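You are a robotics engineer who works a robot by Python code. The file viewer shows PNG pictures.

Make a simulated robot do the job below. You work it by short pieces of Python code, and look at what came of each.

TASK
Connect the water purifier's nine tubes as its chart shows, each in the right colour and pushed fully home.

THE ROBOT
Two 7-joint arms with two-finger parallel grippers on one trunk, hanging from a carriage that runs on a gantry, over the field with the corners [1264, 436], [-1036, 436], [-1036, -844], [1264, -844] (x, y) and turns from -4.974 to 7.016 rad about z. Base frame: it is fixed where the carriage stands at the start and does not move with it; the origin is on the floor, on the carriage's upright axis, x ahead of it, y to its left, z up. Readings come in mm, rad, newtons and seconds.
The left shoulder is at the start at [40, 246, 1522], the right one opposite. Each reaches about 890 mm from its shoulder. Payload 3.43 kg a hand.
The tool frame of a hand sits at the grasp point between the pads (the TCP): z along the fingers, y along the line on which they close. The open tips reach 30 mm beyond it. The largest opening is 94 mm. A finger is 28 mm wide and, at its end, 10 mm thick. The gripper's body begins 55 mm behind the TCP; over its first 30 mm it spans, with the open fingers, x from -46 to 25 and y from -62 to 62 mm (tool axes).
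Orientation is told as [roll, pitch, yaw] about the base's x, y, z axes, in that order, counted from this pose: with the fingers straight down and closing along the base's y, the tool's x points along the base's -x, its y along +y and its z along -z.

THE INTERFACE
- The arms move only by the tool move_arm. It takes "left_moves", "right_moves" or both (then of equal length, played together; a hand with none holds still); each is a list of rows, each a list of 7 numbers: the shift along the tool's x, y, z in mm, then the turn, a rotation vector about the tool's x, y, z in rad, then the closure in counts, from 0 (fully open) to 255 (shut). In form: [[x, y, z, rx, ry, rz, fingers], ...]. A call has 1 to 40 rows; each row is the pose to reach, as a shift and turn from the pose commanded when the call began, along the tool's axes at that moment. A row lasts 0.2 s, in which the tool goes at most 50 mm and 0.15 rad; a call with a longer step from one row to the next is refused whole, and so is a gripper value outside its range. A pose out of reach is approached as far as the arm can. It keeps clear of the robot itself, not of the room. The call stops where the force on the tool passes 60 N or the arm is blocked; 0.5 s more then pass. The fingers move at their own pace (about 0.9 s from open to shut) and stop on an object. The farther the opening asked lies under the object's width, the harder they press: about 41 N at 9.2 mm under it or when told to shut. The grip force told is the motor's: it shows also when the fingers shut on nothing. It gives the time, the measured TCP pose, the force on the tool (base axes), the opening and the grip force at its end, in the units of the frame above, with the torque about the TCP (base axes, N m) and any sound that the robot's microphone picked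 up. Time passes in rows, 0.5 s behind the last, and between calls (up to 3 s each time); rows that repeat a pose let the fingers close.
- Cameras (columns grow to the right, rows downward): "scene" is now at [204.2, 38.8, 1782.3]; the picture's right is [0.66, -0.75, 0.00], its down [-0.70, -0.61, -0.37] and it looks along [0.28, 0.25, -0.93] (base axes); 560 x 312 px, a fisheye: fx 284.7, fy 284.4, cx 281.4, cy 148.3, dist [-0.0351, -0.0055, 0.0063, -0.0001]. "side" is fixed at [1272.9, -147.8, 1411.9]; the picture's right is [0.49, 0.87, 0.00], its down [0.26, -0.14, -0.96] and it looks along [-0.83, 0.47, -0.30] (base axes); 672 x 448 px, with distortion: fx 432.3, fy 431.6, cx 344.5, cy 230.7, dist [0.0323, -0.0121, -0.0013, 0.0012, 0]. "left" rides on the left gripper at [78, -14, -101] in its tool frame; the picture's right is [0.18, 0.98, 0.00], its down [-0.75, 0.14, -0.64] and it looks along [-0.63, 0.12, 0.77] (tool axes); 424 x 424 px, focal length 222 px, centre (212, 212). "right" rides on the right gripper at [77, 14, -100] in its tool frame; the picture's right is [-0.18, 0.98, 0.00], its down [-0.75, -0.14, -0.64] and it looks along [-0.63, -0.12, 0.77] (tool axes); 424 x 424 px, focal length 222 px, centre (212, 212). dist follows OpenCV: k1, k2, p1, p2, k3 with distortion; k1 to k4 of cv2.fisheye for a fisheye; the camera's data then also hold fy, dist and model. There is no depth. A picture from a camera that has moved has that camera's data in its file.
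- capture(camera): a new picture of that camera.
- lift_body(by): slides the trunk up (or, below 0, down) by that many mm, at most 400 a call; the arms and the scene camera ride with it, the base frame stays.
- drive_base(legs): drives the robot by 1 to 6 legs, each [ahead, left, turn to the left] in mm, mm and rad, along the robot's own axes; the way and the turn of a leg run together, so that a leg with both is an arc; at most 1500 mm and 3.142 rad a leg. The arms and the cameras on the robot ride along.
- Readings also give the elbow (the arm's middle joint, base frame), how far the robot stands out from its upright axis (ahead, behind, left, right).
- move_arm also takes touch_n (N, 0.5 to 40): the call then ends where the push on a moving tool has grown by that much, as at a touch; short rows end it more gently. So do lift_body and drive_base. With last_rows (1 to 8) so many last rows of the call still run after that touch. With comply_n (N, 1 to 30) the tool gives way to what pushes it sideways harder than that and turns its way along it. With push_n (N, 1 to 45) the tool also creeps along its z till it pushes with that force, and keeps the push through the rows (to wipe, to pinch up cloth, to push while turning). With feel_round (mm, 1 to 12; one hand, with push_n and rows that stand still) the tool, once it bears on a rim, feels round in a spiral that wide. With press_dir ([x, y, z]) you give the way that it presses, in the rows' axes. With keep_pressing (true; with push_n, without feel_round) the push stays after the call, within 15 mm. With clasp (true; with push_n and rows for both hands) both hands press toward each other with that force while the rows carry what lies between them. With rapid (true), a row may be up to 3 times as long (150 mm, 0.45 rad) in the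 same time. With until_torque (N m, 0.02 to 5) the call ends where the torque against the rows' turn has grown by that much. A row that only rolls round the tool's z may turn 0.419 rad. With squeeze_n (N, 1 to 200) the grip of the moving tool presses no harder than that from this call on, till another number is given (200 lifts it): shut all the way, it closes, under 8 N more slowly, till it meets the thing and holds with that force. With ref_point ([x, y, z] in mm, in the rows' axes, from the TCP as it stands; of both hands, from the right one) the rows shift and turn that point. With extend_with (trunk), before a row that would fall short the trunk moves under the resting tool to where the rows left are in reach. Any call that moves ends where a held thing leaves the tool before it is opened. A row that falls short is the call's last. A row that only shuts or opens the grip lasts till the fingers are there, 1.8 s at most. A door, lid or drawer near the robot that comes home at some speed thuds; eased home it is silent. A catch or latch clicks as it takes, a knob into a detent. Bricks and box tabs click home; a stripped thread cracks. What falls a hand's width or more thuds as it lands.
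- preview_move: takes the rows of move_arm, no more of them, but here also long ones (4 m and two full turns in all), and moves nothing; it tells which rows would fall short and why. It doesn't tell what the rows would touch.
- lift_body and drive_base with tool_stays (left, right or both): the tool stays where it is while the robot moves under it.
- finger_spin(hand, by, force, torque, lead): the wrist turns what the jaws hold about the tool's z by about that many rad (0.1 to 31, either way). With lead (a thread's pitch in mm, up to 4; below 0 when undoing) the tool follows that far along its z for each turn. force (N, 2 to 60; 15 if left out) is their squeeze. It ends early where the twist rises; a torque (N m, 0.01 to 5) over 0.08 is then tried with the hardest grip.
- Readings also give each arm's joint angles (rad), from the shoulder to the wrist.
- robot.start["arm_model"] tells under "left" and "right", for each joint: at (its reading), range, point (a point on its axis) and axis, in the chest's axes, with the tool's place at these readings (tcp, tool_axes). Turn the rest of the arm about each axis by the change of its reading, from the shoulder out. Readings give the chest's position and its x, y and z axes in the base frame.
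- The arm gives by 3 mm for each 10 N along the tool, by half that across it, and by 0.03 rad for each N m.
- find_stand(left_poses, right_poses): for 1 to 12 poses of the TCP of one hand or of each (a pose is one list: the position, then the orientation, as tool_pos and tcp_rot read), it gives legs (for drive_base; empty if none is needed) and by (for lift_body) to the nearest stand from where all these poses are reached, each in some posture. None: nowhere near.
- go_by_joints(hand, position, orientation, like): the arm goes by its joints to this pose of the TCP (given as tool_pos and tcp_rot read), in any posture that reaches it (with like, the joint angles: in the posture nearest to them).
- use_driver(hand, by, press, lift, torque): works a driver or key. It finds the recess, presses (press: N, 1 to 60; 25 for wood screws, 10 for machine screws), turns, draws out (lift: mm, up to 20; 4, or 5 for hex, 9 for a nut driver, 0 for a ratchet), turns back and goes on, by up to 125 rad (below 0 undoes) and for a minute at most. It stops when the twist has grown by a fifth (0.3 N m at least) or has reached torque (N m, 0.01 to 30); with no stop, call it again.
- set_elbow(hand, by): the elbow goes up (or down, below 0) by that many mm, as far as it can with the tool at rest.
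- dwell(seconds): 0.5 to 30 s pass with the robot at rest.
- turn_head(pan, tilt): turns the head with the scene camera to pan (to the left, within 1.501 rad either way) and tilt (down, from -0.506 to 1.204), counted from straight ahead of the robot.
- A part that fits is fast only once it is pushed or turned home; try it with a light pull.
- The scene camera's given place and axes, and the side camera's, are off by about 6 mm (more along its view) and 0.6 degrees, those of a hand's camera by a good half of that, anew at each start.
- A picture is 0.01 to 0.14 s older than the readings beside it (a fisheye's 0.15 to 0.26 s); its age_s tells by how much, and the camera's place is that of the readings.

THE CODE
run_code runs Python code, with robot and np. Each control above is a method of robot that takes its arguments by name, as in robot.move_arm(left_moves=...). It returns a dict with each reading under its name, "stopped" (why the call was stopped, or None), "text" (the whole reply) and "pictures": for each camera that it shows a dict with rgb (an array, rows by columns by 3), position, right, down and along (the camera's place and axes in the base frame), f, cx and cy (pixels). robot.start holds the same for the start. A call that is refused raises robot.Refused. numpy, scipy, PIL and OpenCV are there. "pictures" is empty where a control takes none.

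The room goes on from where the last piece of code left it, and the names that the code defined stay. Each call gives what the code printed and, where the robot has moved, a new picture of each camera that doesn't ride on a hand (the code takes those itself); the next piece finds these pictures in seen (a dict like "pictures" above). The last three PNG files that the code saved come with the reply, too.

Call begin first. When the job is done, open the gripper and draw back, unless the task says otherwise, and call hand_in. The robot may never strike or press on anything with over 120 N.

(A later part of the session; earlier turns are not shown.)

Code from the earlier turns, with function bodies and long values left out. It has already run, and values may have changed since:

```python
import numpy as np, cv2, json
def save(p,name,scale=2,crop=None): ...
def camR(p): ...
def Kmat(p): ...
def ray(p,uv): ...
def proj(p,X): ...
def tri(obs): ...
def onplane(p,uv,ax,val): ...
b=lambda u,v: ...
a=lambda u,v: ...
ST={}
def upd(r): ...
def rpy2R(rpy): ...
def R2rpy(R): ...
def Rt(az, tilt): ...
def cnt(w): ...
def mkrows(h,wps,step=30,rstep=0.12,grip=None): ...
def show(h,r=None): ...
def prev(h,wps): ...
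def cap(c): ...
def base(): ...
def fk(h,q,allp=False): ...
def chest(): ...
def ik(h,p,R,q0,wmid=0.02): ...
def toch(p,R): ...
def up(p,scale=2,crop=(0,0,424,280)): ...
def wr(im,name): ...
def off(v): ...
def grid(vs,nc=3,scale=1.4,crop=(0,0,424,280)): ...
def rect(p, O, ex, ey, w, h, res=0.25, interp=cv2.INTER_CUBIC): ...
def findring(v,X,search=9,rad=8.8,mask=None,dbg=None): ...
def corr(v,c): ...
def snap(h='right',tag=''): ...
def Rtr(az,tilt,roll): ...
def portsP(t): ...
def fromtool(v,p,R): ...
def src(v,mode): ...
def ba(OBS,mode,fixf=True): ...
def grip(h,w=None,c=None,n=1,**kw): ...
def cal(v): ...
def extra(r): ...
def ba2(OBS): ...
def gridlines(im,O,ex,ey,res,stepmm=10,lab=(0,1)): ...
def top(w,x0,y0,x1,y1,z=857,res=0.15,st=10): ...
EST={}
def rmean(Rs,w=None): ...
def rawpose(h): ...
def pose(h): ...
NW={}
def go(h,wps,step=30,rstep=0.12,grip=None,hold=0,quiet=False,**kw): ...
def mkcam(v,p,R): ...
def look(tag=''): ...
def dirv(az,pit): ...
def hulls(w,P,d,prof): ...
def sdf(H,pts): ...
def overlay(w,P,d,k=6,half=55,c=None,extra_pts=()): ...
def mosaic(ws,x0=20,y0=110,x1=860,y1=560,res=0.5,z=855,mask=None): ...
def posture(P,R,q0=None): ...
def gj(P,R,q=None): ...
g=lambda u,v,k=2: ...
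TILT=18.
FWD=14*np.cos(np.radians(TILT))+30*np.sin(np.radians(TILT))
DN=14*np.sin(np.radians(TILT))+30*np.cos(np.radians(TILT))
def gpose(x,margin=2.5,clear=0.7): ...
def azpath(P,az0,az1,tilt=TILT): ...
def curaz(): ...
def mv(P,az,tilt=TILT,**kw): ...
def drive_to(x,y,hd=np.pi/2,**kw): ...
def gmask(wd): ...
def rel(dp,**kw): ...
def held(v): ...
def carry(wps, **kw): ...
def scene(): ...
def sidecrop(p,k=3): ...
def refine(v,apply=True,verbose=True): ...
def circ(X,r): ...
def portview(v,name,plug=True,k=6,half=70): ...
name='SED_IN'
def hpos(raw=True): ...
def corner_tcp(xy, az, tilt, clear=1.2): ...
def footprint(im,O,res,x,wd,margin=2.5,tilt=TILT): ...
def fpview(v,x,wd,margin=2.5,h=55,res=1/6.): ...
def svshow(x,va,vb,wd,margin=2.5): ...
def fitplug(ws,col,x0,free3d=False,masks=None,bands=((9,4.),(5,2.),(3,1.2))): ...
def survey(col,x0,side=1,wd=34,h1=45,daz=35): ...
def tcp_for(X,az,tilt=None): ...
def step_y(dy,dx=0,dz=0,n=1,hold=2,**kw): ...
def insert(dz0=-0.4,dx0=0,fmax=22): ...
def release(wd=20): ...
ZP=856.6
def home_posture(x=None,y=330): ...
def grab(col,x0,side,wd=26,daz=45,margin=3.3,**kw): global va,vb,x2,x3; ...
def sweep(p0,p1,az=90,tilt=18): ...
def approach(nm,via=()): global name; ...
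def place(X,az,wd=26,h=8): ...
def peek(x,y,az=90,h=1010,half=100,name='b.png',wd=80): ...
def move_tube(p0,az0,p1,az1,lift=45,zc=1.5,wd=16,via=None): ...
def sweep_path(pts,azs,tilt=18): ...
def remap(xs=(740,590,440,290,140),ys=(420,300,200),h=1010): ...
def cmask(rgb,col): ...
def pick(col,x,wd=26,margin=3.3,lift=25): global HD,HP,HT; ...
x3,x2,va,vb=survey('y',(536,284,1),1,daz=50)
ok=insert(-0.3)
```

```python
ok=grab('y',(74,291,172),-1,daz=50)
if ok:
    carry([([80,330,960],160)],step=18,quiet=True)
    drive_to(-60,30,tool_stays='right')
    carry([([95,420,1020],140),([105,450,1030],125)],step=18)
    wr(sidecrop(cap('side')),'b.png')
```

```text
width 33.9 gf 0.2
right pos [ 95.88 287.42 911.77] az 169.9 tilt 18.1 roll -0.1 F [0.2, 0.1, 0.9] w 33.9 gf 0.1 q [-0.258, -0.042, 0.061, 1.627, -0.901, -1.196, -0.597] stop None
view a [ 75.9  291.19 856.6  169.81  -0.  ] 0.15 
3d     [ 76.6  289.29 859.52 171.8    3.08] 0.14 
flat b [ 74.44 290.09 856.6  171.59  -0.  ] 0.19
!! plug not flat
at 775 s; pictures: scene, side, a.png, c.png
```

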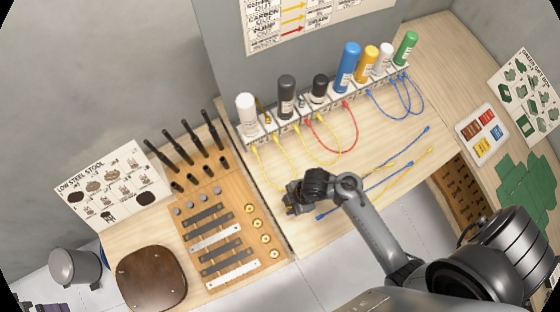

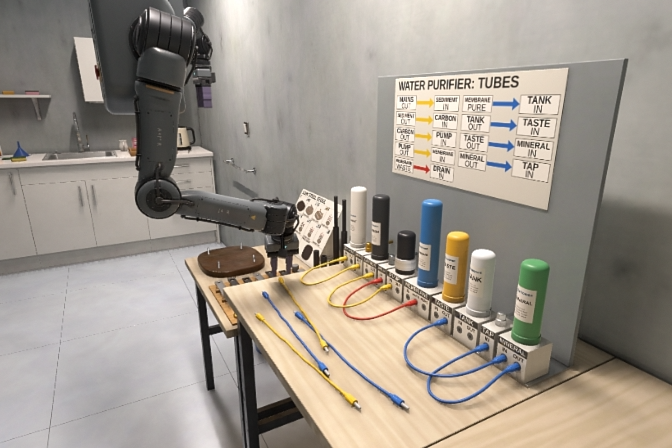

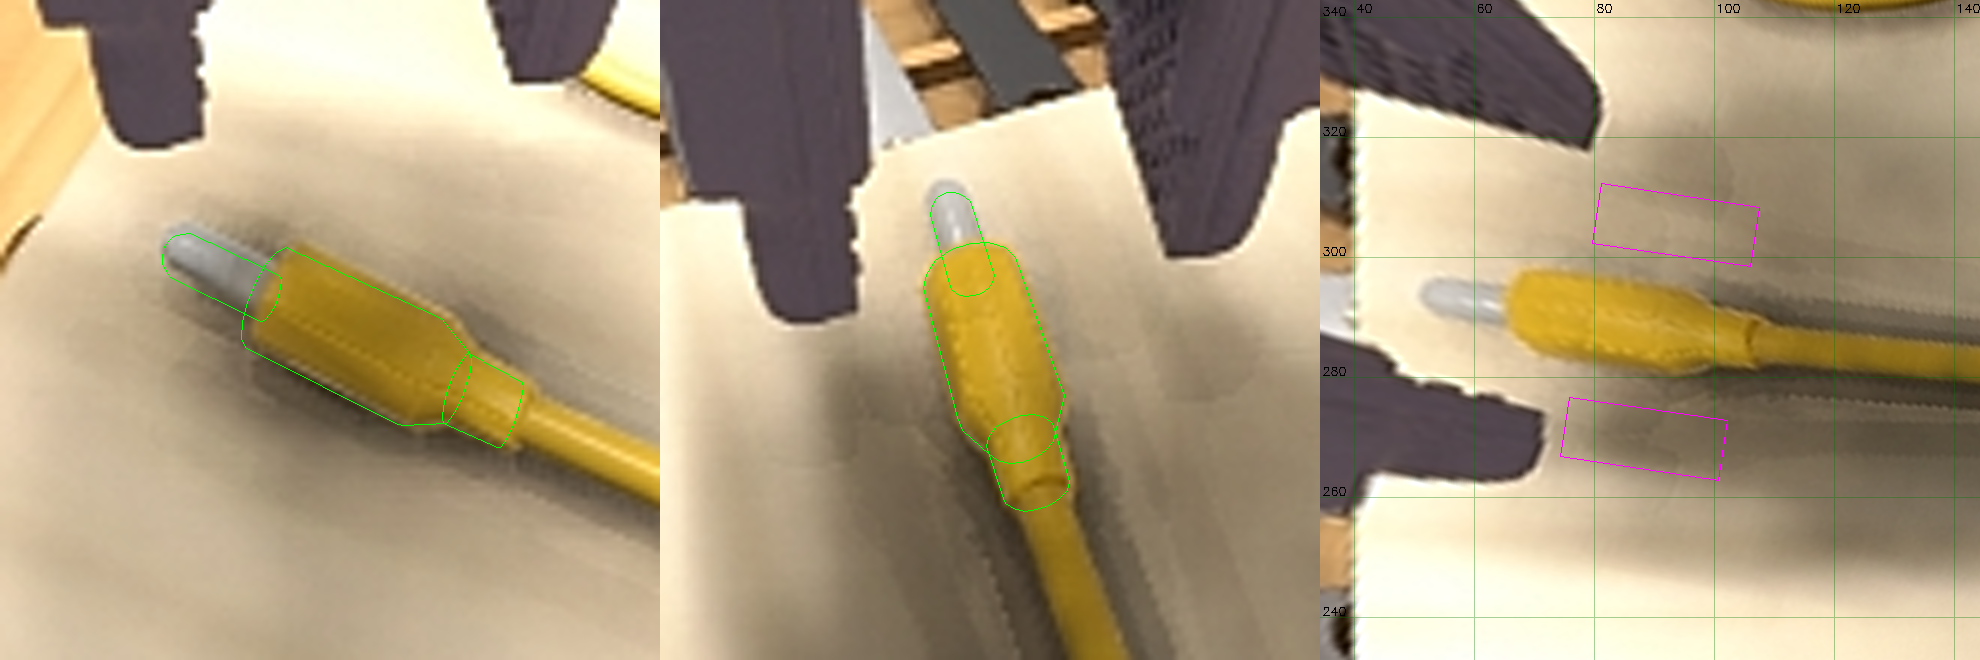

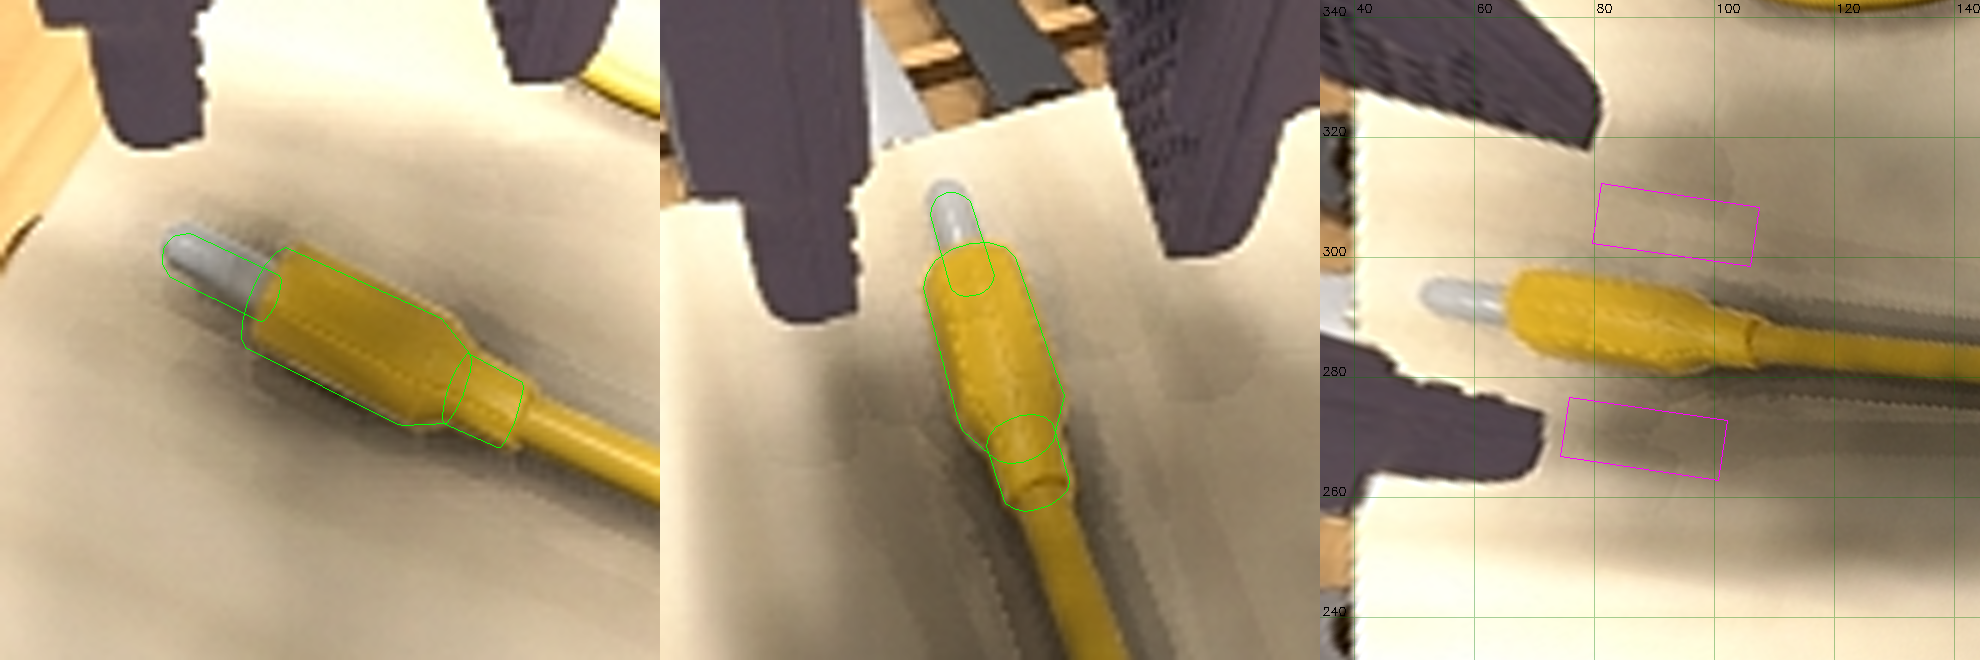

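```python
def set_tilt(t):
    global TILT,FWD,DN
    TILT=float(t);FWD=14*np.cos(np.radians(t))+30*np.sin(np.radians(t));DN=14*np.sin(np.radians(t))+30*np.cos(np.radians(t))
x=np.array([76.0,289.5,858.6,171.8,4.5])
set_tilt(22.5)
try: ok=pick('y',x,26)
finally: set_tilt(18)
print(HT)
if ok:
    carry([([80,330,960],160)],step=18,quiet=True)
    drive_to(-60,30,tool_stays='right')
    carry([([95,420,1020],140),([105,450,1030],125)],step=18)
    wr(sidecrop(cap('side')),'b.png')
```

```text
width 26.1 gf 0.0
low fit [ 75.79 289.64 858.6  172.72   4.5 ] 0.16
  >> stopped in row 10 (right hand): the force on the tool changed by as much as was asked; the commanded pose now lies on the row's line, as far along as the tool got
touch z 883.2 (table at 883.1)
last fit [ 75.13 290.06 858.6  172.51   4.5 ] 0.17
HP [-16.03   0.27  33.52] margin 3.2
width 12.7 gf 41.3
right pos [102.61 285.64 908.64] az 172.2 tilt 22.4 roll 0.2 F [-0.6, -1.1, -0.8] w 12.6 gf 40.6 q [-0.234, -0.079, 0.183, 1.576, -1.061, -1.159, -0.614] stop None
18.000620509444072
base [-62.5   30.9    1.57] None
right pos [ 119.17  429.3  1056.56] az 124.9 tilt 18.1 roll 0.1 F [-0.4, 0.3, -0.4] w 12.6 gf 40.8 q [0.302, 0.703, -0.663, 1.934, -1.278, -0.845, 1.478] stop None
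at 789 s; pictures: scene, side, a.png, b.png
```

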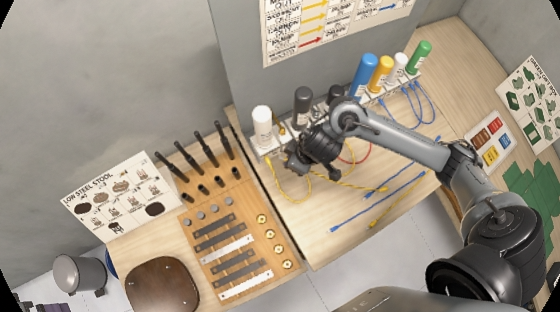

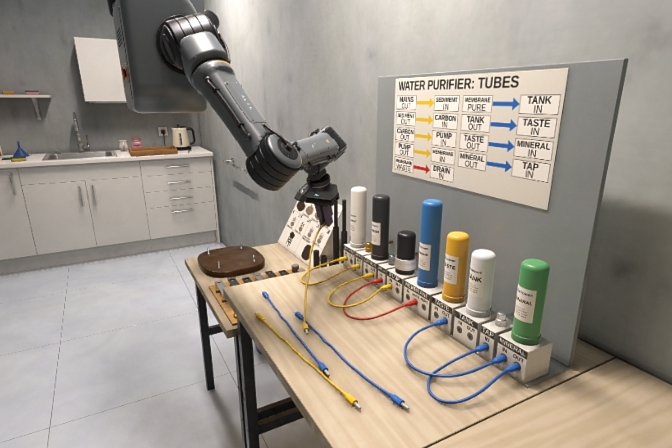

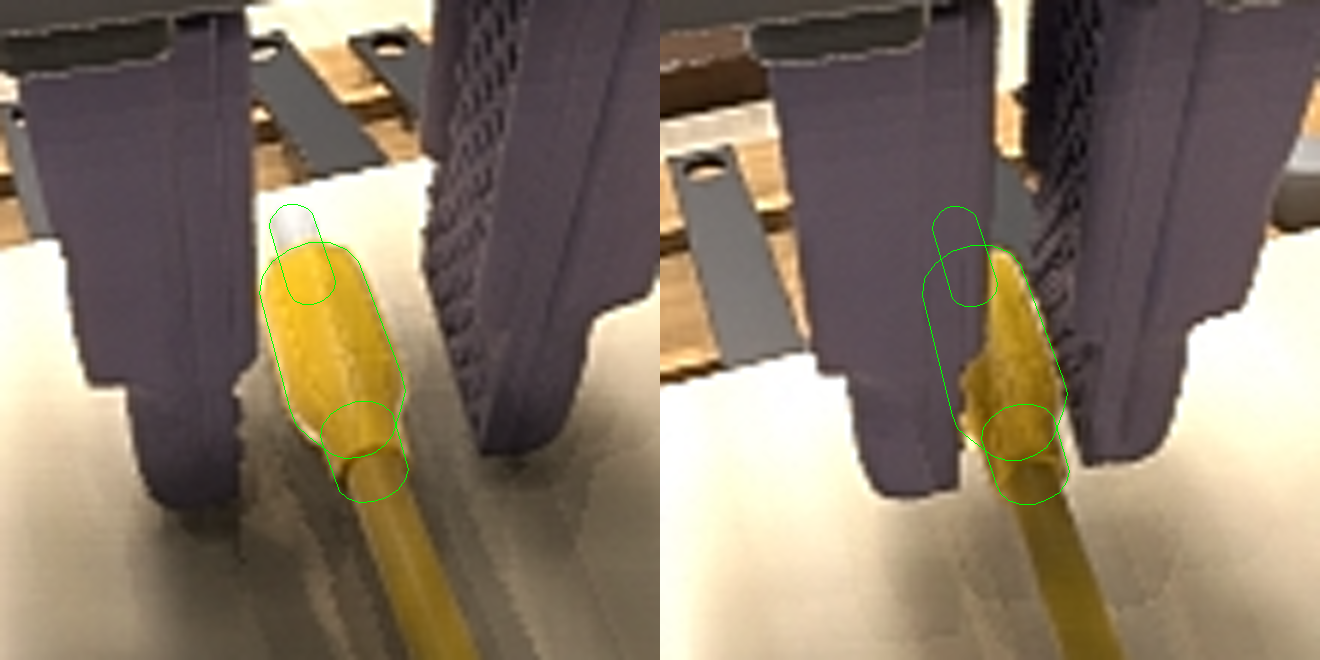

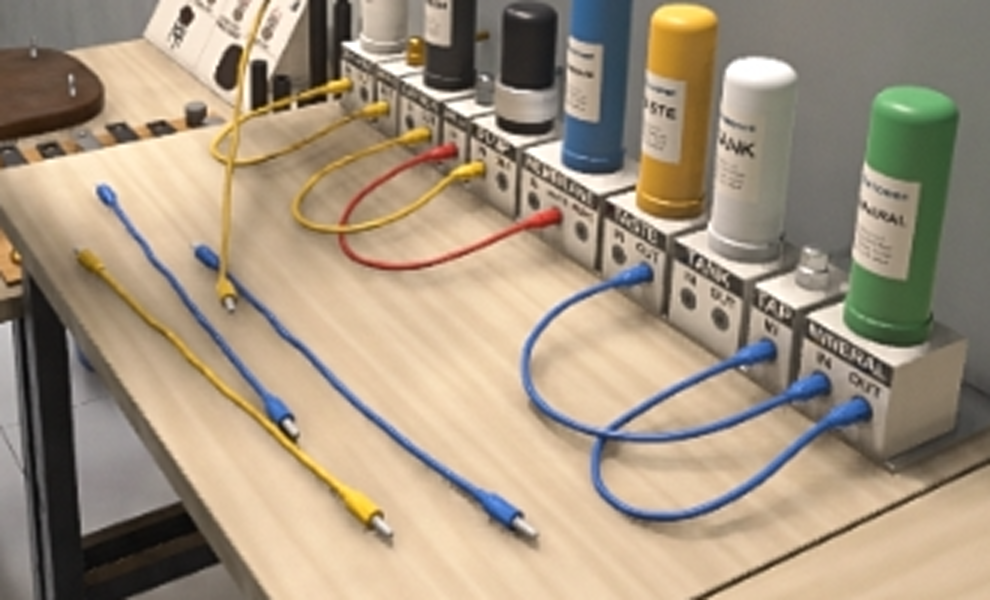

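```python
def lift(by):
    r=upd(robot.lift_body(by=by));extra(r);EST['right']=rawpose('right');NW['right']=1;show('right');print(ST['trunk travel left (down, up)'])
carry([([170,455,1070],120)],step=15)
lift(90)
s1=cap('side');c1=cap('scene')
wr(sidecrop(s1),'b.png');wr(top(c1,0,120,860,560,855,0.7,50),'a.png')
```

```text
right pos [ 182.56  432.46 1097.44] az 120.1 tilt 18.0 roll -0.0 F [-0.1, -0.4, 0.0] w 12.6 gf 40.7 q [0.426, 0.955, -0.754, 2.042, -1.255, -0.665, 1.662] stop None
right pos [ 181.8  432.4 1187.8] az 120.2 tilt 18.0 roll -0.1 F [-0.2, -0.3, 0.2] w 12.6 gf 41.1 q [0.429, 0.956, -0.763, 2.042, -1.248, -0.665, 1.662] stop None
[-768.0, 13.0]
at 793 s; pictures: scene, side, b.png, a.png
```

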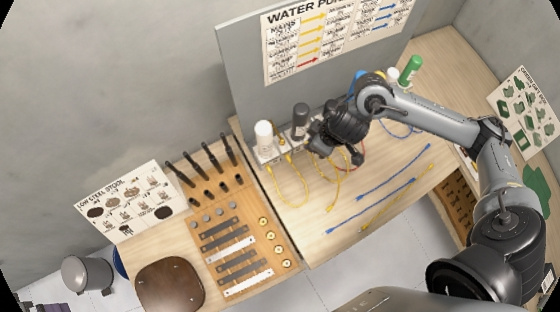

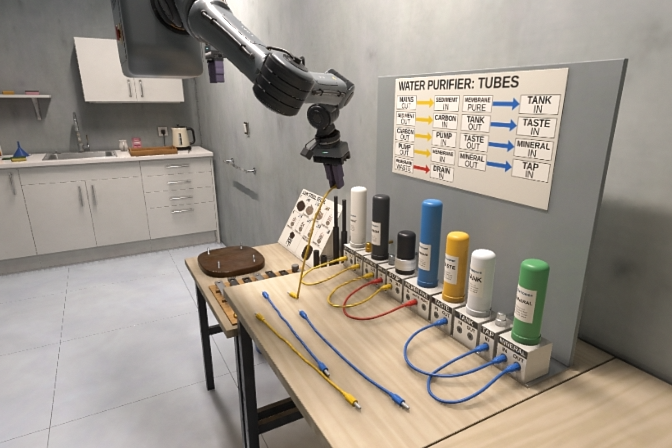

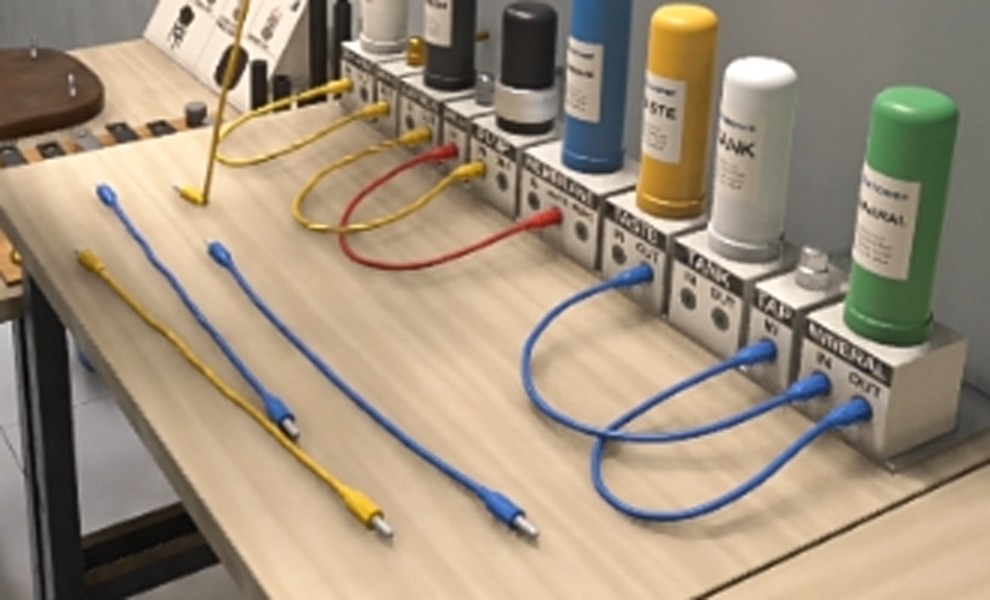

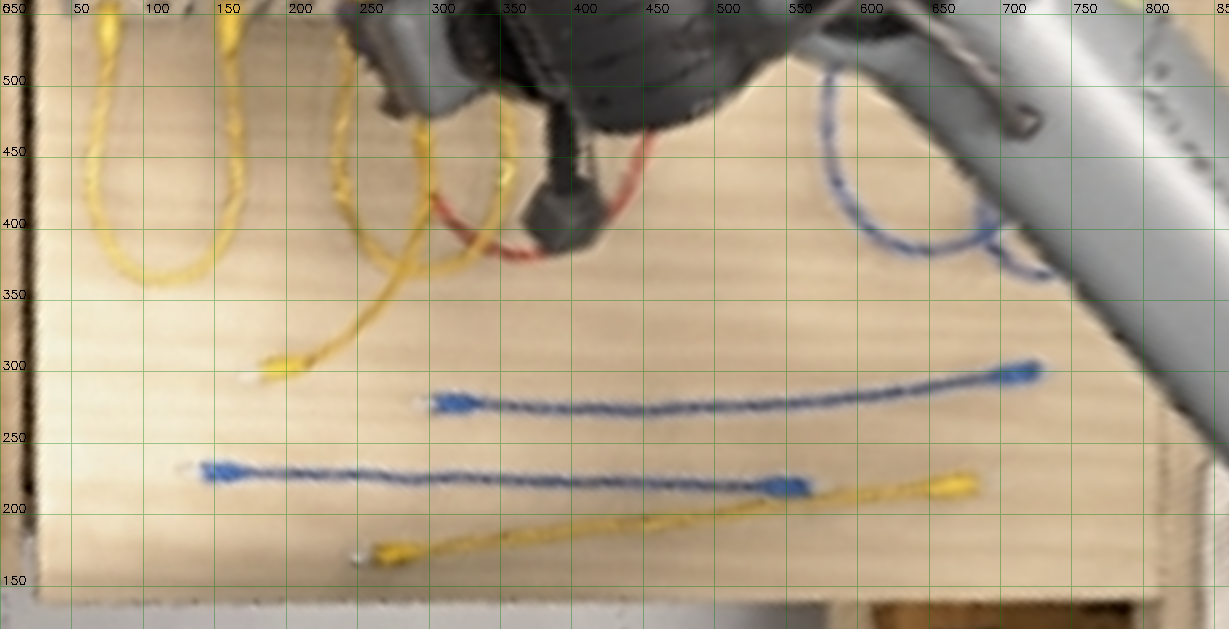

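```python
carry([([240,450,1160],85)],step=15)
drive_to(100,30)
carry([([440,445,1100],60)],step=15)
lift(-45)
carry([([480,445,1040],55)],step=15,quiet=True)
lift(-45)
carry([([505,450,950],55)],step=15)
s1=cap('side');c1=cap('scene')
wr(sidecrop(s1),'b.png');wr(top(c1,0,120,860,560,855,0.7,50),'a.png')
```

```text
right pos [ 238.74  424.38 1186.96] az 85.0 tilt 18.0 roll -0.0 F [0.6, 0.4, 0.5] w 12.6 gf 40.6 q [0.417, 1.035, -0.78, 2.075, -1.285, -0.798, 2.293] stop None
base [101.    31.     1.57] None
right pos [ 426.84  422.38 1126.76] az 60.1 tilt 18.0 roll -0.0 F [-1.4, -0.6, 0.7] w 12.6 gf 41.2 q [0.332, 0.962, -0.789, 1.906, -1.192, -0.941, 2.552] stop None
right pos [ 426.5  422.2 1082.4] az 60.1 tilt 17.9 roll -0.1 F [-0.4, 0.5, -0.5] w 12.6 gf 41.2 q [0.333, 0.962, -0.796, 1.904, -1.185, -0.941, 2.55] stop None
[-724.0, 57.0]
right pos [ 465.6  424.9 1022.6] az 54.9 tilt 18.4 roll 0.1 F [-0.2, 0.0, -0.5] w 12.6 gf 40.9 q [0.295, 1.018, -0.782, 1.847, -1.072, -0.899, 2.512] stop None
[-679.0, 102.0]
right pos [490.27 429.02 976.84] az 54.9 tilt 17.9 roll -0.0 F [0.4, 0.2, -0.1] w 12.6 gf 40.9 q [0.26, 1.009, -0.829, 1.702, -0.84, -0.833, 2.295] stop None
at 804 s; pictures: scene, side, b.png, a.png
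```

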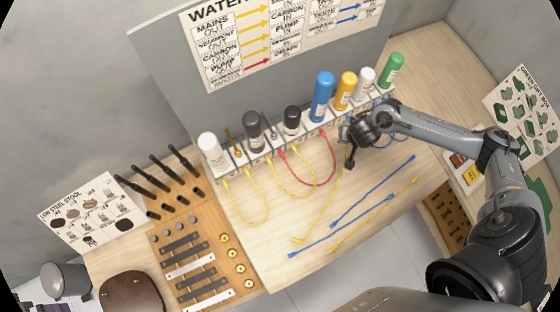

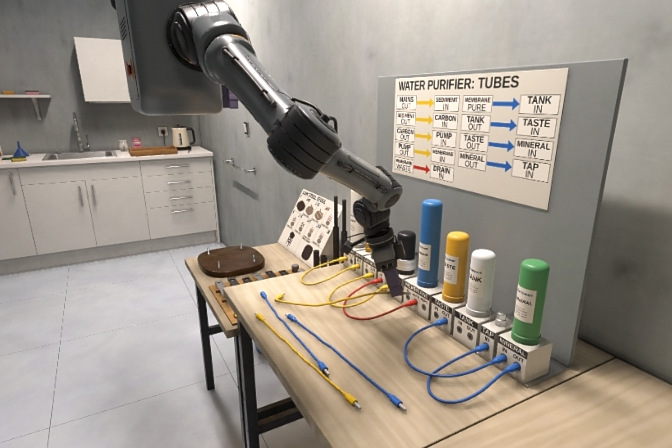

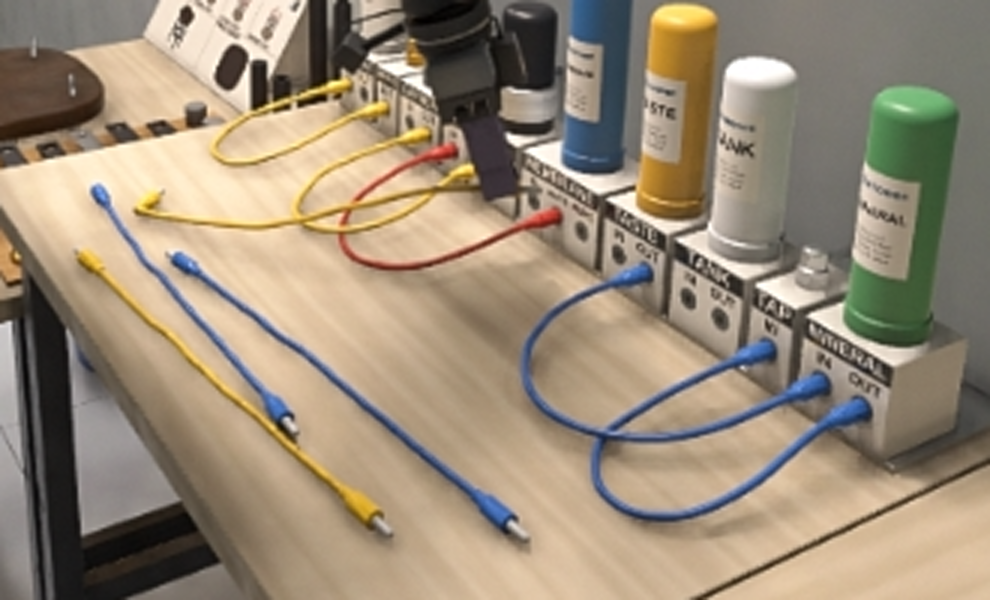

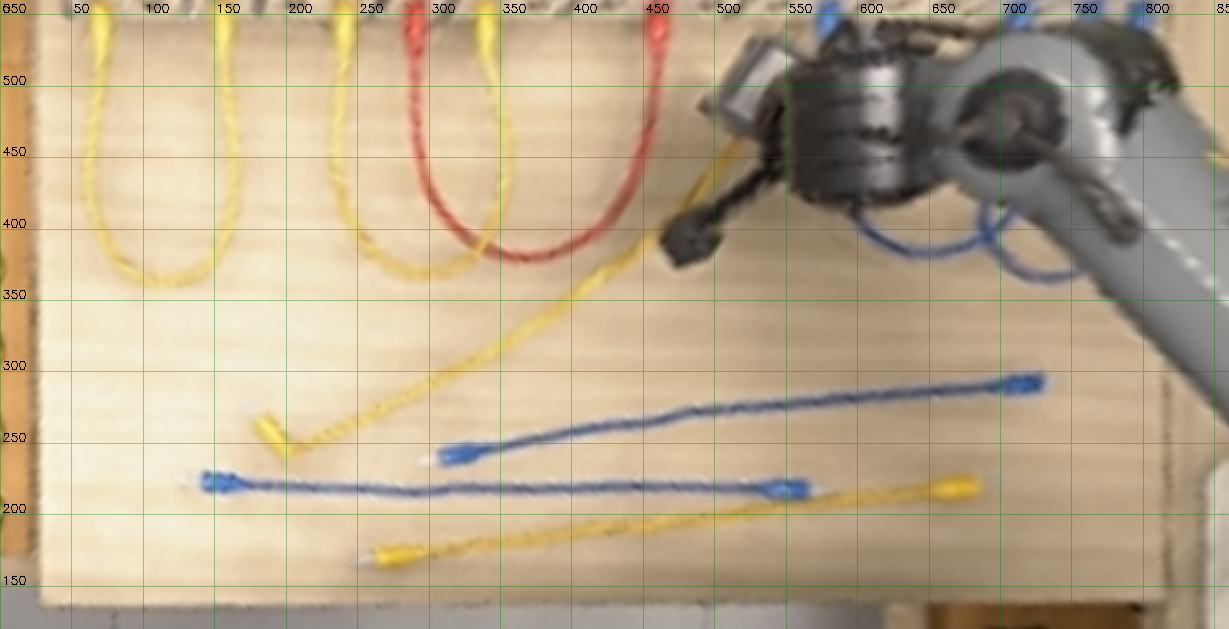

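```python
drive_to(230,30,tool_stays='right')
carry([([600,430,930],15)],step=15)
c1=cap('scene')
v=approach('MEM_IN',[([520,450,935],35),([450,470,930],70)])
c2=cap('scene')
wr(np.vstack([top(c,0,120,860,560,855,0.7,50) for c in(c1,c2)]),'a.png')
```

```text
base [229.6   26.1    1.57] None
right pos [575.32 422.62 957.12] az 15.0 tilt 18.1 roll -0.1 F [-0.3, -0.2, 0.0] w 12.6 gf 41.9 q [0.024, 0.485, -0.239, 1.566, -1.011, -1.382, 2.569] stop None
right pos [422.98 477.62 913.08] az 90.1 tilt 18.0 roll -0.0 F [0.3, 0.7, 0.5] w 12.6 gf 40.8 q [0.466, 0.609, -1.129, 1.433, -0.595, -0.836, 1.644] stop None
rings [('PUMP_OUT', [-0.1, -0.4]), ('TASTE_IN', [0.6, -0.7])] shift [-0.03  0.5   0.19]
plug-port [  0.87 -22.76  -0.15] [-0.  1.  0.]
at 815 s; pictures: scene, side, b.png, a.png
```

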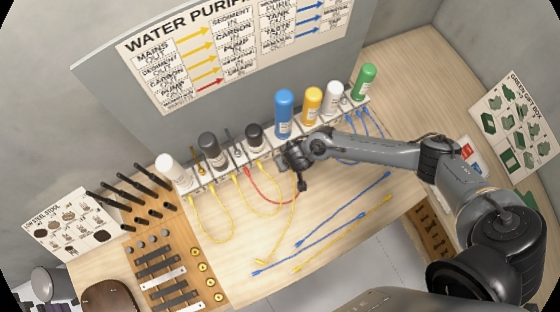

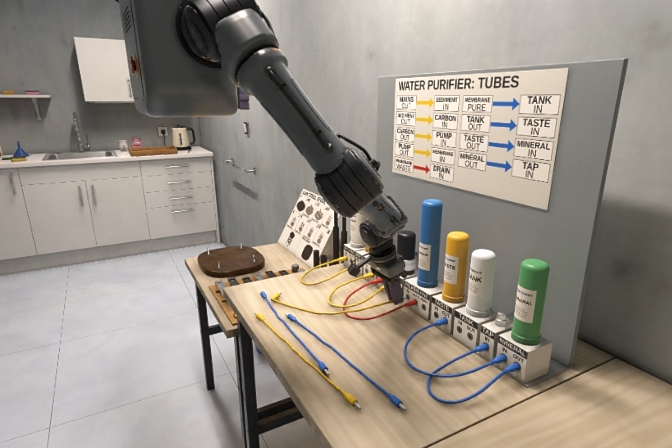

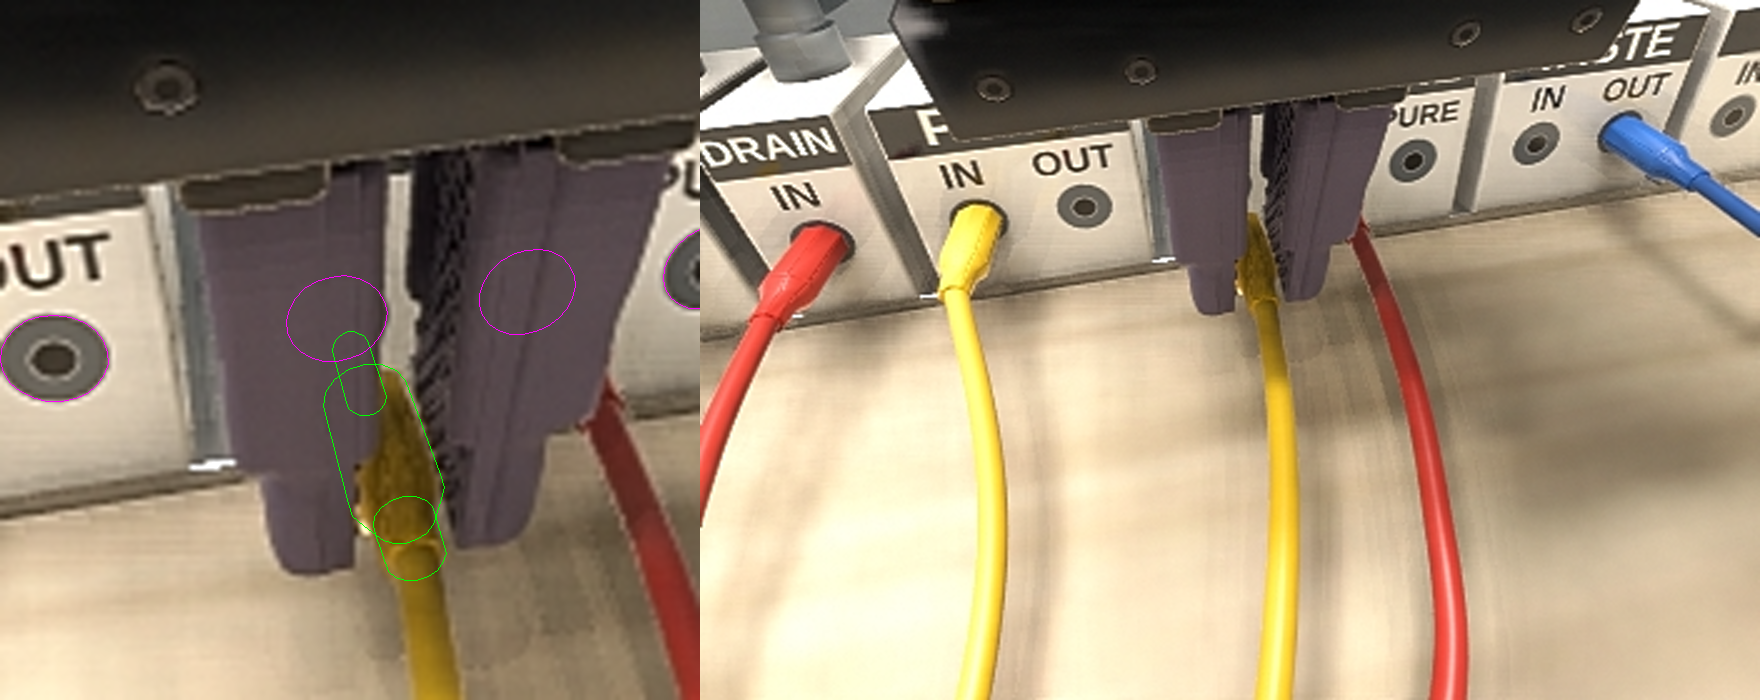

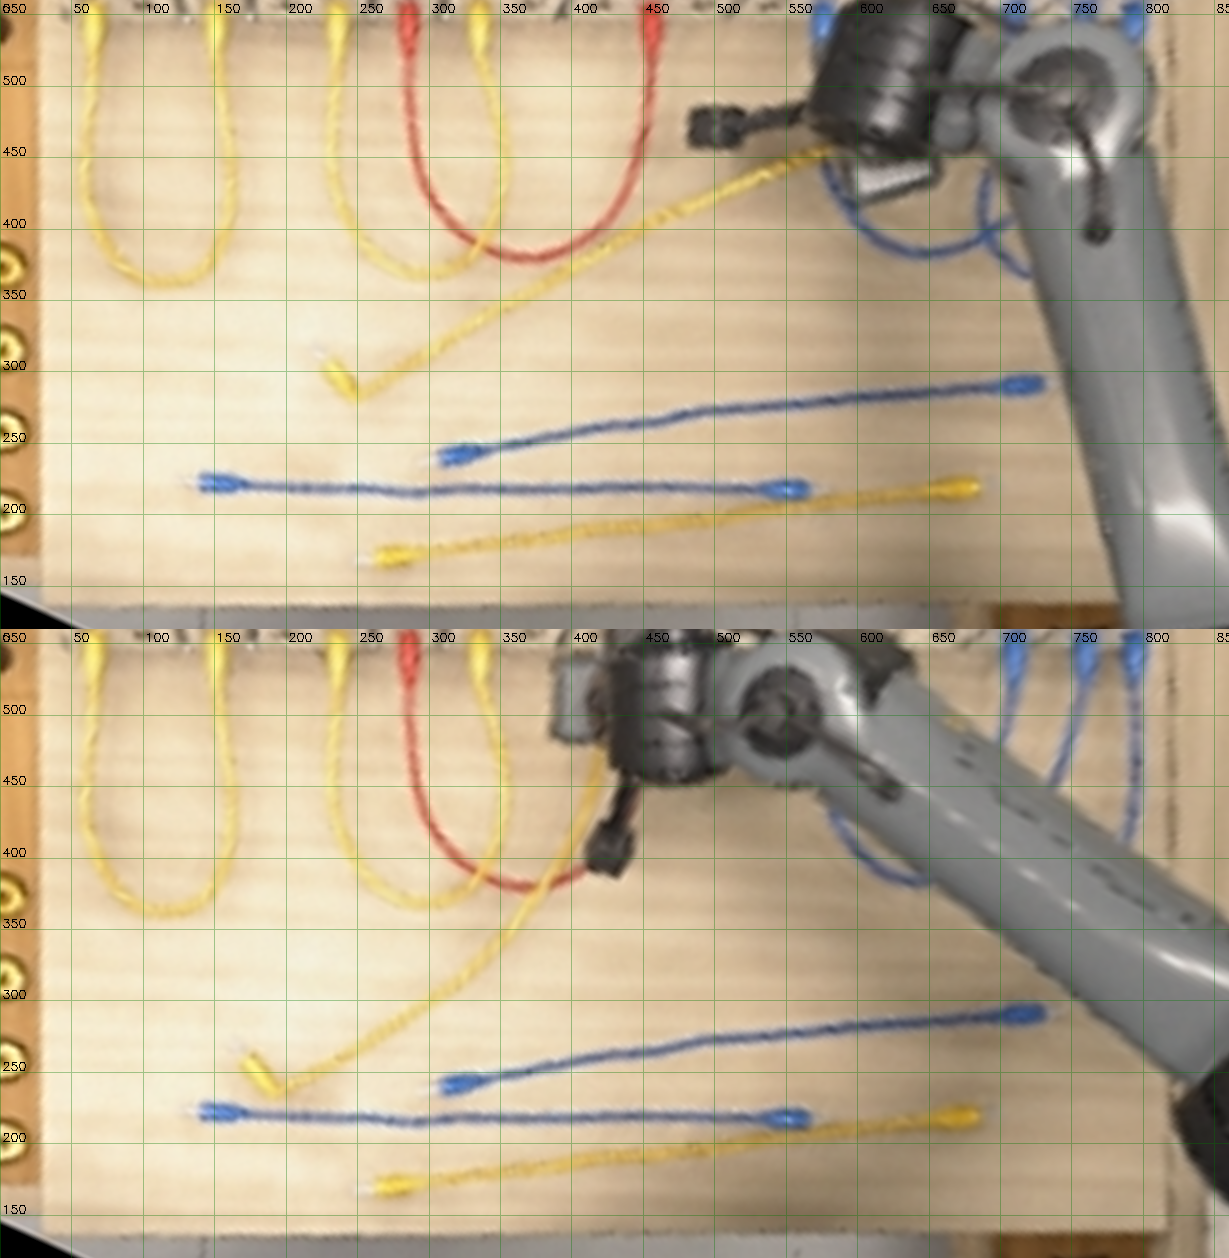

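```python
ok=insert(-0.3)
if ok:
    release(18)
    home_posture()
    drive_to(0,-110)
    v=peek(220,245,90)
else:
    v=look();wr(portview(v,name),'a.png')
```

```text
rel [ -0.7 -17.8  -0.8] F [0.4, -0.5, 0.1] Tx 0.05 w 12.6
  rel [  0.3 -14.5   0.1] F [0.2, -0.6, 0.1] Tx -0.01 w 12.6
  rel [  0.5 -12.7   0.1] F [0.4, -2.3, 1.3] Tx 0.06 w 12.6
  rel [ -1.2 -10.1   0.2] F [-0.3, -3.8, 1.8] Tx -0.02 w 12.6
  rel [-0.1 -8.8 -0.6] F [-0.2, -3.4, 2.6] Tx 0.02 w 12.6
  rel [-0.6 -7.4  1. ] F [0.5, -2.1, 2.2] Tx -0.03 w 12.6
  rel [ 0.8 -6.1 -0.1] F [0.3, -5.5, 0.4] Tx -0.07 w 12.6
  rel [ 0.3 -3.1  0.3] F [0.7, -9.1, 4.4] Tx -0.06 w 12.6
  rel [-0.5 -3.5  0.5] F [0.2, -11.1, 5.3] Tx -0.07 w 12.6
  rel [ 0.7 -0.4 -0.4] F [0.5, -8.9, 5.2] Tx -0.06 w 12.6 heard: snap
  rel [0.5 0.5 0.1] F [1.3, -10.0, 2.8] Tx -0.17 w 12.6
  rel [0.4 0.6 0.2] F [0.7, -14.3, 4.4] Tx -0.2 w 12.6
  rel [0.5 0.5 0. ] F [0.0, -2.4, 1.0] Tx -0.07 w 12.6
  rel [0.5 0.6 0. ] F [0.4, -0.3, -0.2] Tx -0.06 w 12.6
  rel [ 0.4  0.4 -0. ] F [1.3, 4.4, -1.5] Tx -0.03 w 12.6
  rel [0.5 0.5 0. ] F [0.3, 0.2, -0.2] Tx 0.04 w 12.6
SNAP; depth 0.6; pull 4.4 N moved -0.1
width 17.6 gf 0.1
ik [-0.25  0.81 -0.5   2.09 -0.65 -1.08  1.48] err 0.000 margin 0.43
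right pos [476.  330.5 999.8] az 89.9 tilt 18.0 roll 0.2 F [-0.1, -0.8, 0.5] w 17.6 gf 0.1 q [-0.262, 0.808, -0.487, 2.084, -0.637, -1.075, 1.461] stop None
base [  -3.2  -108.      1.57] None
width 80.3 gf 0.1
at 838 s; pictures: scene, side, b.png
```

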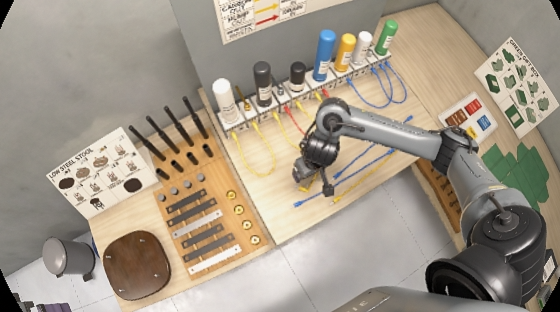

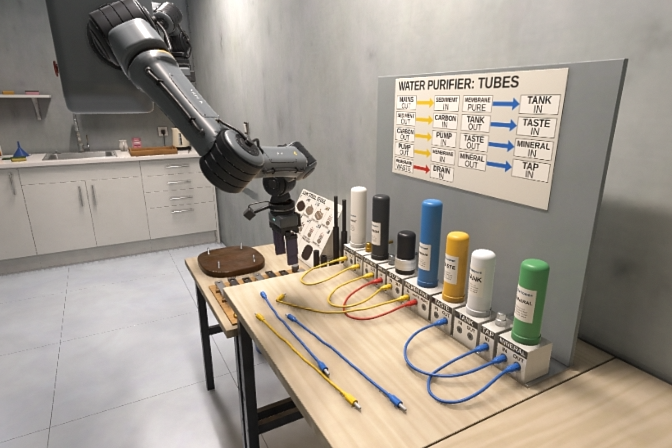

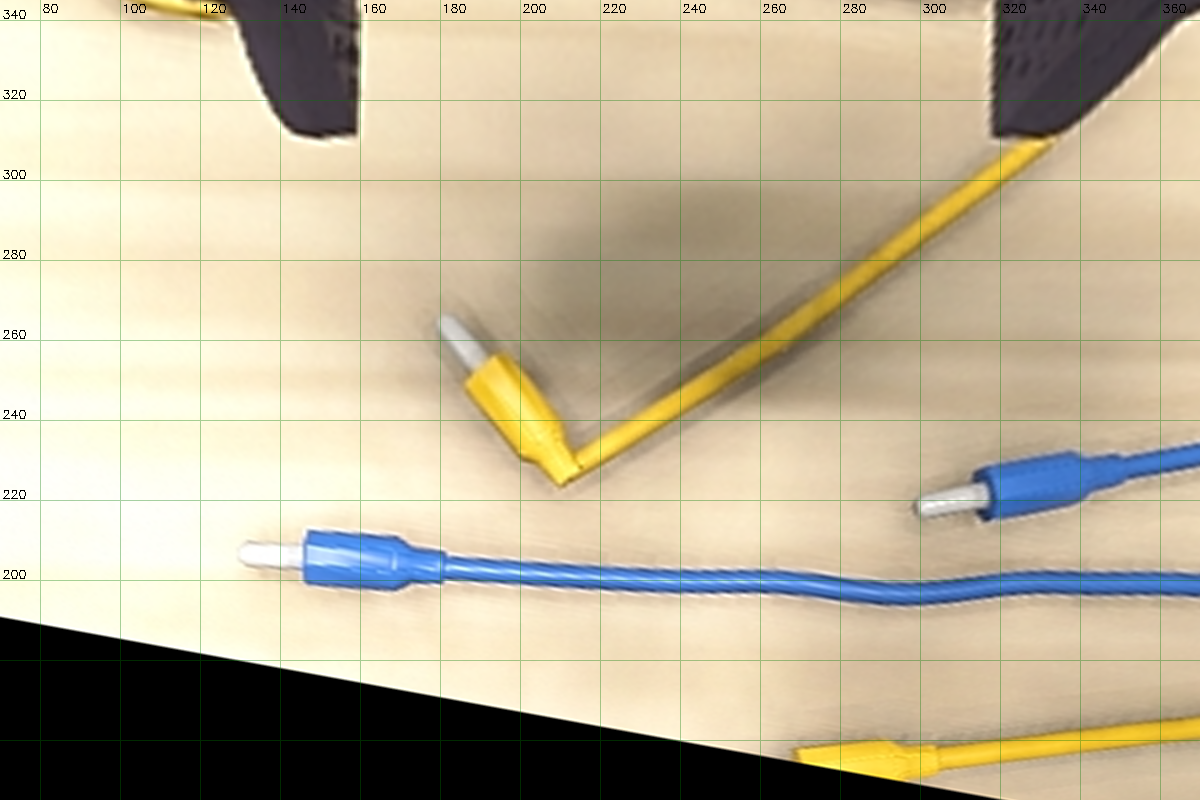

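```python
x3,x2,va,vb=survey('y',(191,252,127),-1,daz=55)
svshow(x2,va,vb,22,2.8)
```

```text
width 33.4 gf 0.0
right pos [203.53 236.68 911.41] az 130.2 tilt 18.0 roll -0.0 F [0.6, 0.4, 0.0] w 33.4 gf 0.0 q [0.555, 0.864, -1.513, 1.695, -0.428, -0.586, 1.175] stop None
view a [190.97 252.67 856.6  130.24  -0.  ] 0.19 
3d     [191.27 252.14 856.78 127.98  -3.53] 0.17 
flat b [191.12 252.4  856.6  128.47  -0.  ] 0.17
at 843 s; pictures: scene, side, a.png
```

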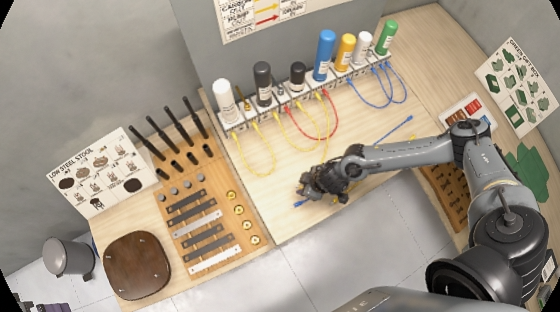

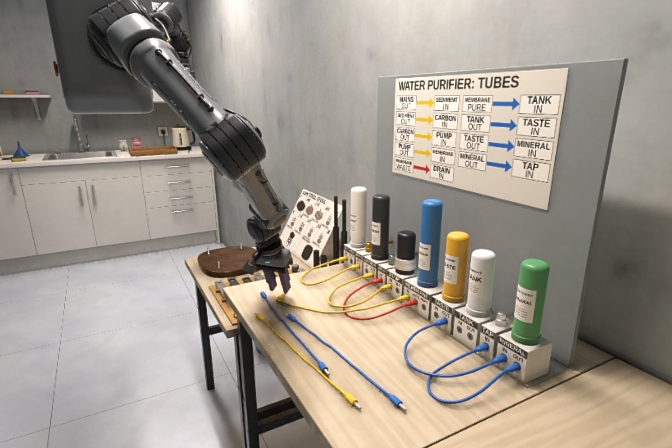

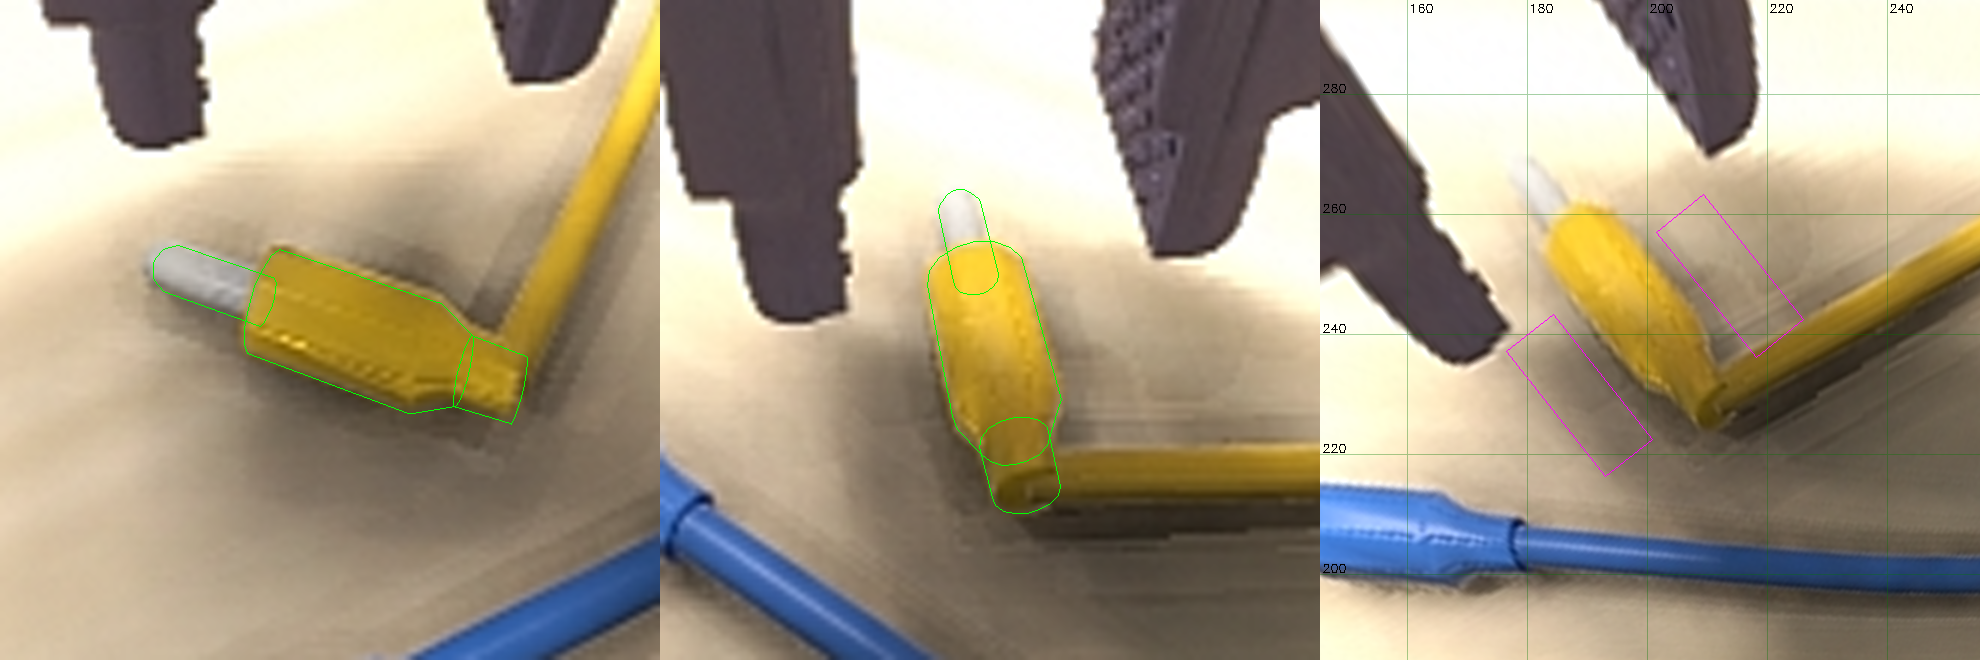

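```python
rel([0,0,30],quiet=True)
gj([240,260,970],Rt(90,18),posture([240,260,970],Rt(90,18),np.array([-0.3,0,0,1.8,0,-1.2,0.])))
sweep_path([(201,263),(194,257),(184,247)],[40,45,60])
v=peek(200,240,90,half=70)
xg,e=fitplug([v],'y',np.array([181,238,ZP,155,0.]),False,[gmask(80)]);print(xg,e)
```

```text
ik [-0.3   0.32 -0.17  1.87 -0.43 -1.17  0.72] err 0.000 margin 0.65
right pos [241.5 258.7 969.6] az 90.0 tilt 18.1 roll 0.1 F [-1.1, -0.1, -0.1] w 33.4 gf 0.1 q [-0.297, 0.333, -0.171, 1.871, -0.436, -1.166, 0.744] stop None
width 0.8 gf 0.1
right pos [186.17 250.62 884.07] az 59.9 tilt 18.0 roll -0.0 F [-0.6, 0.6, 0.2] w 0.8 gf 0.1 q [-0.093, 0.36, -0.691, 1.553, 0.22, -1.148, 1.072] stop None
width 80.1 gf 0.1
[183.51 237.73 856.6  155.25  -0.  ] 0.19025824259371804
at 859 s; pictures: scene, side, b.png
```

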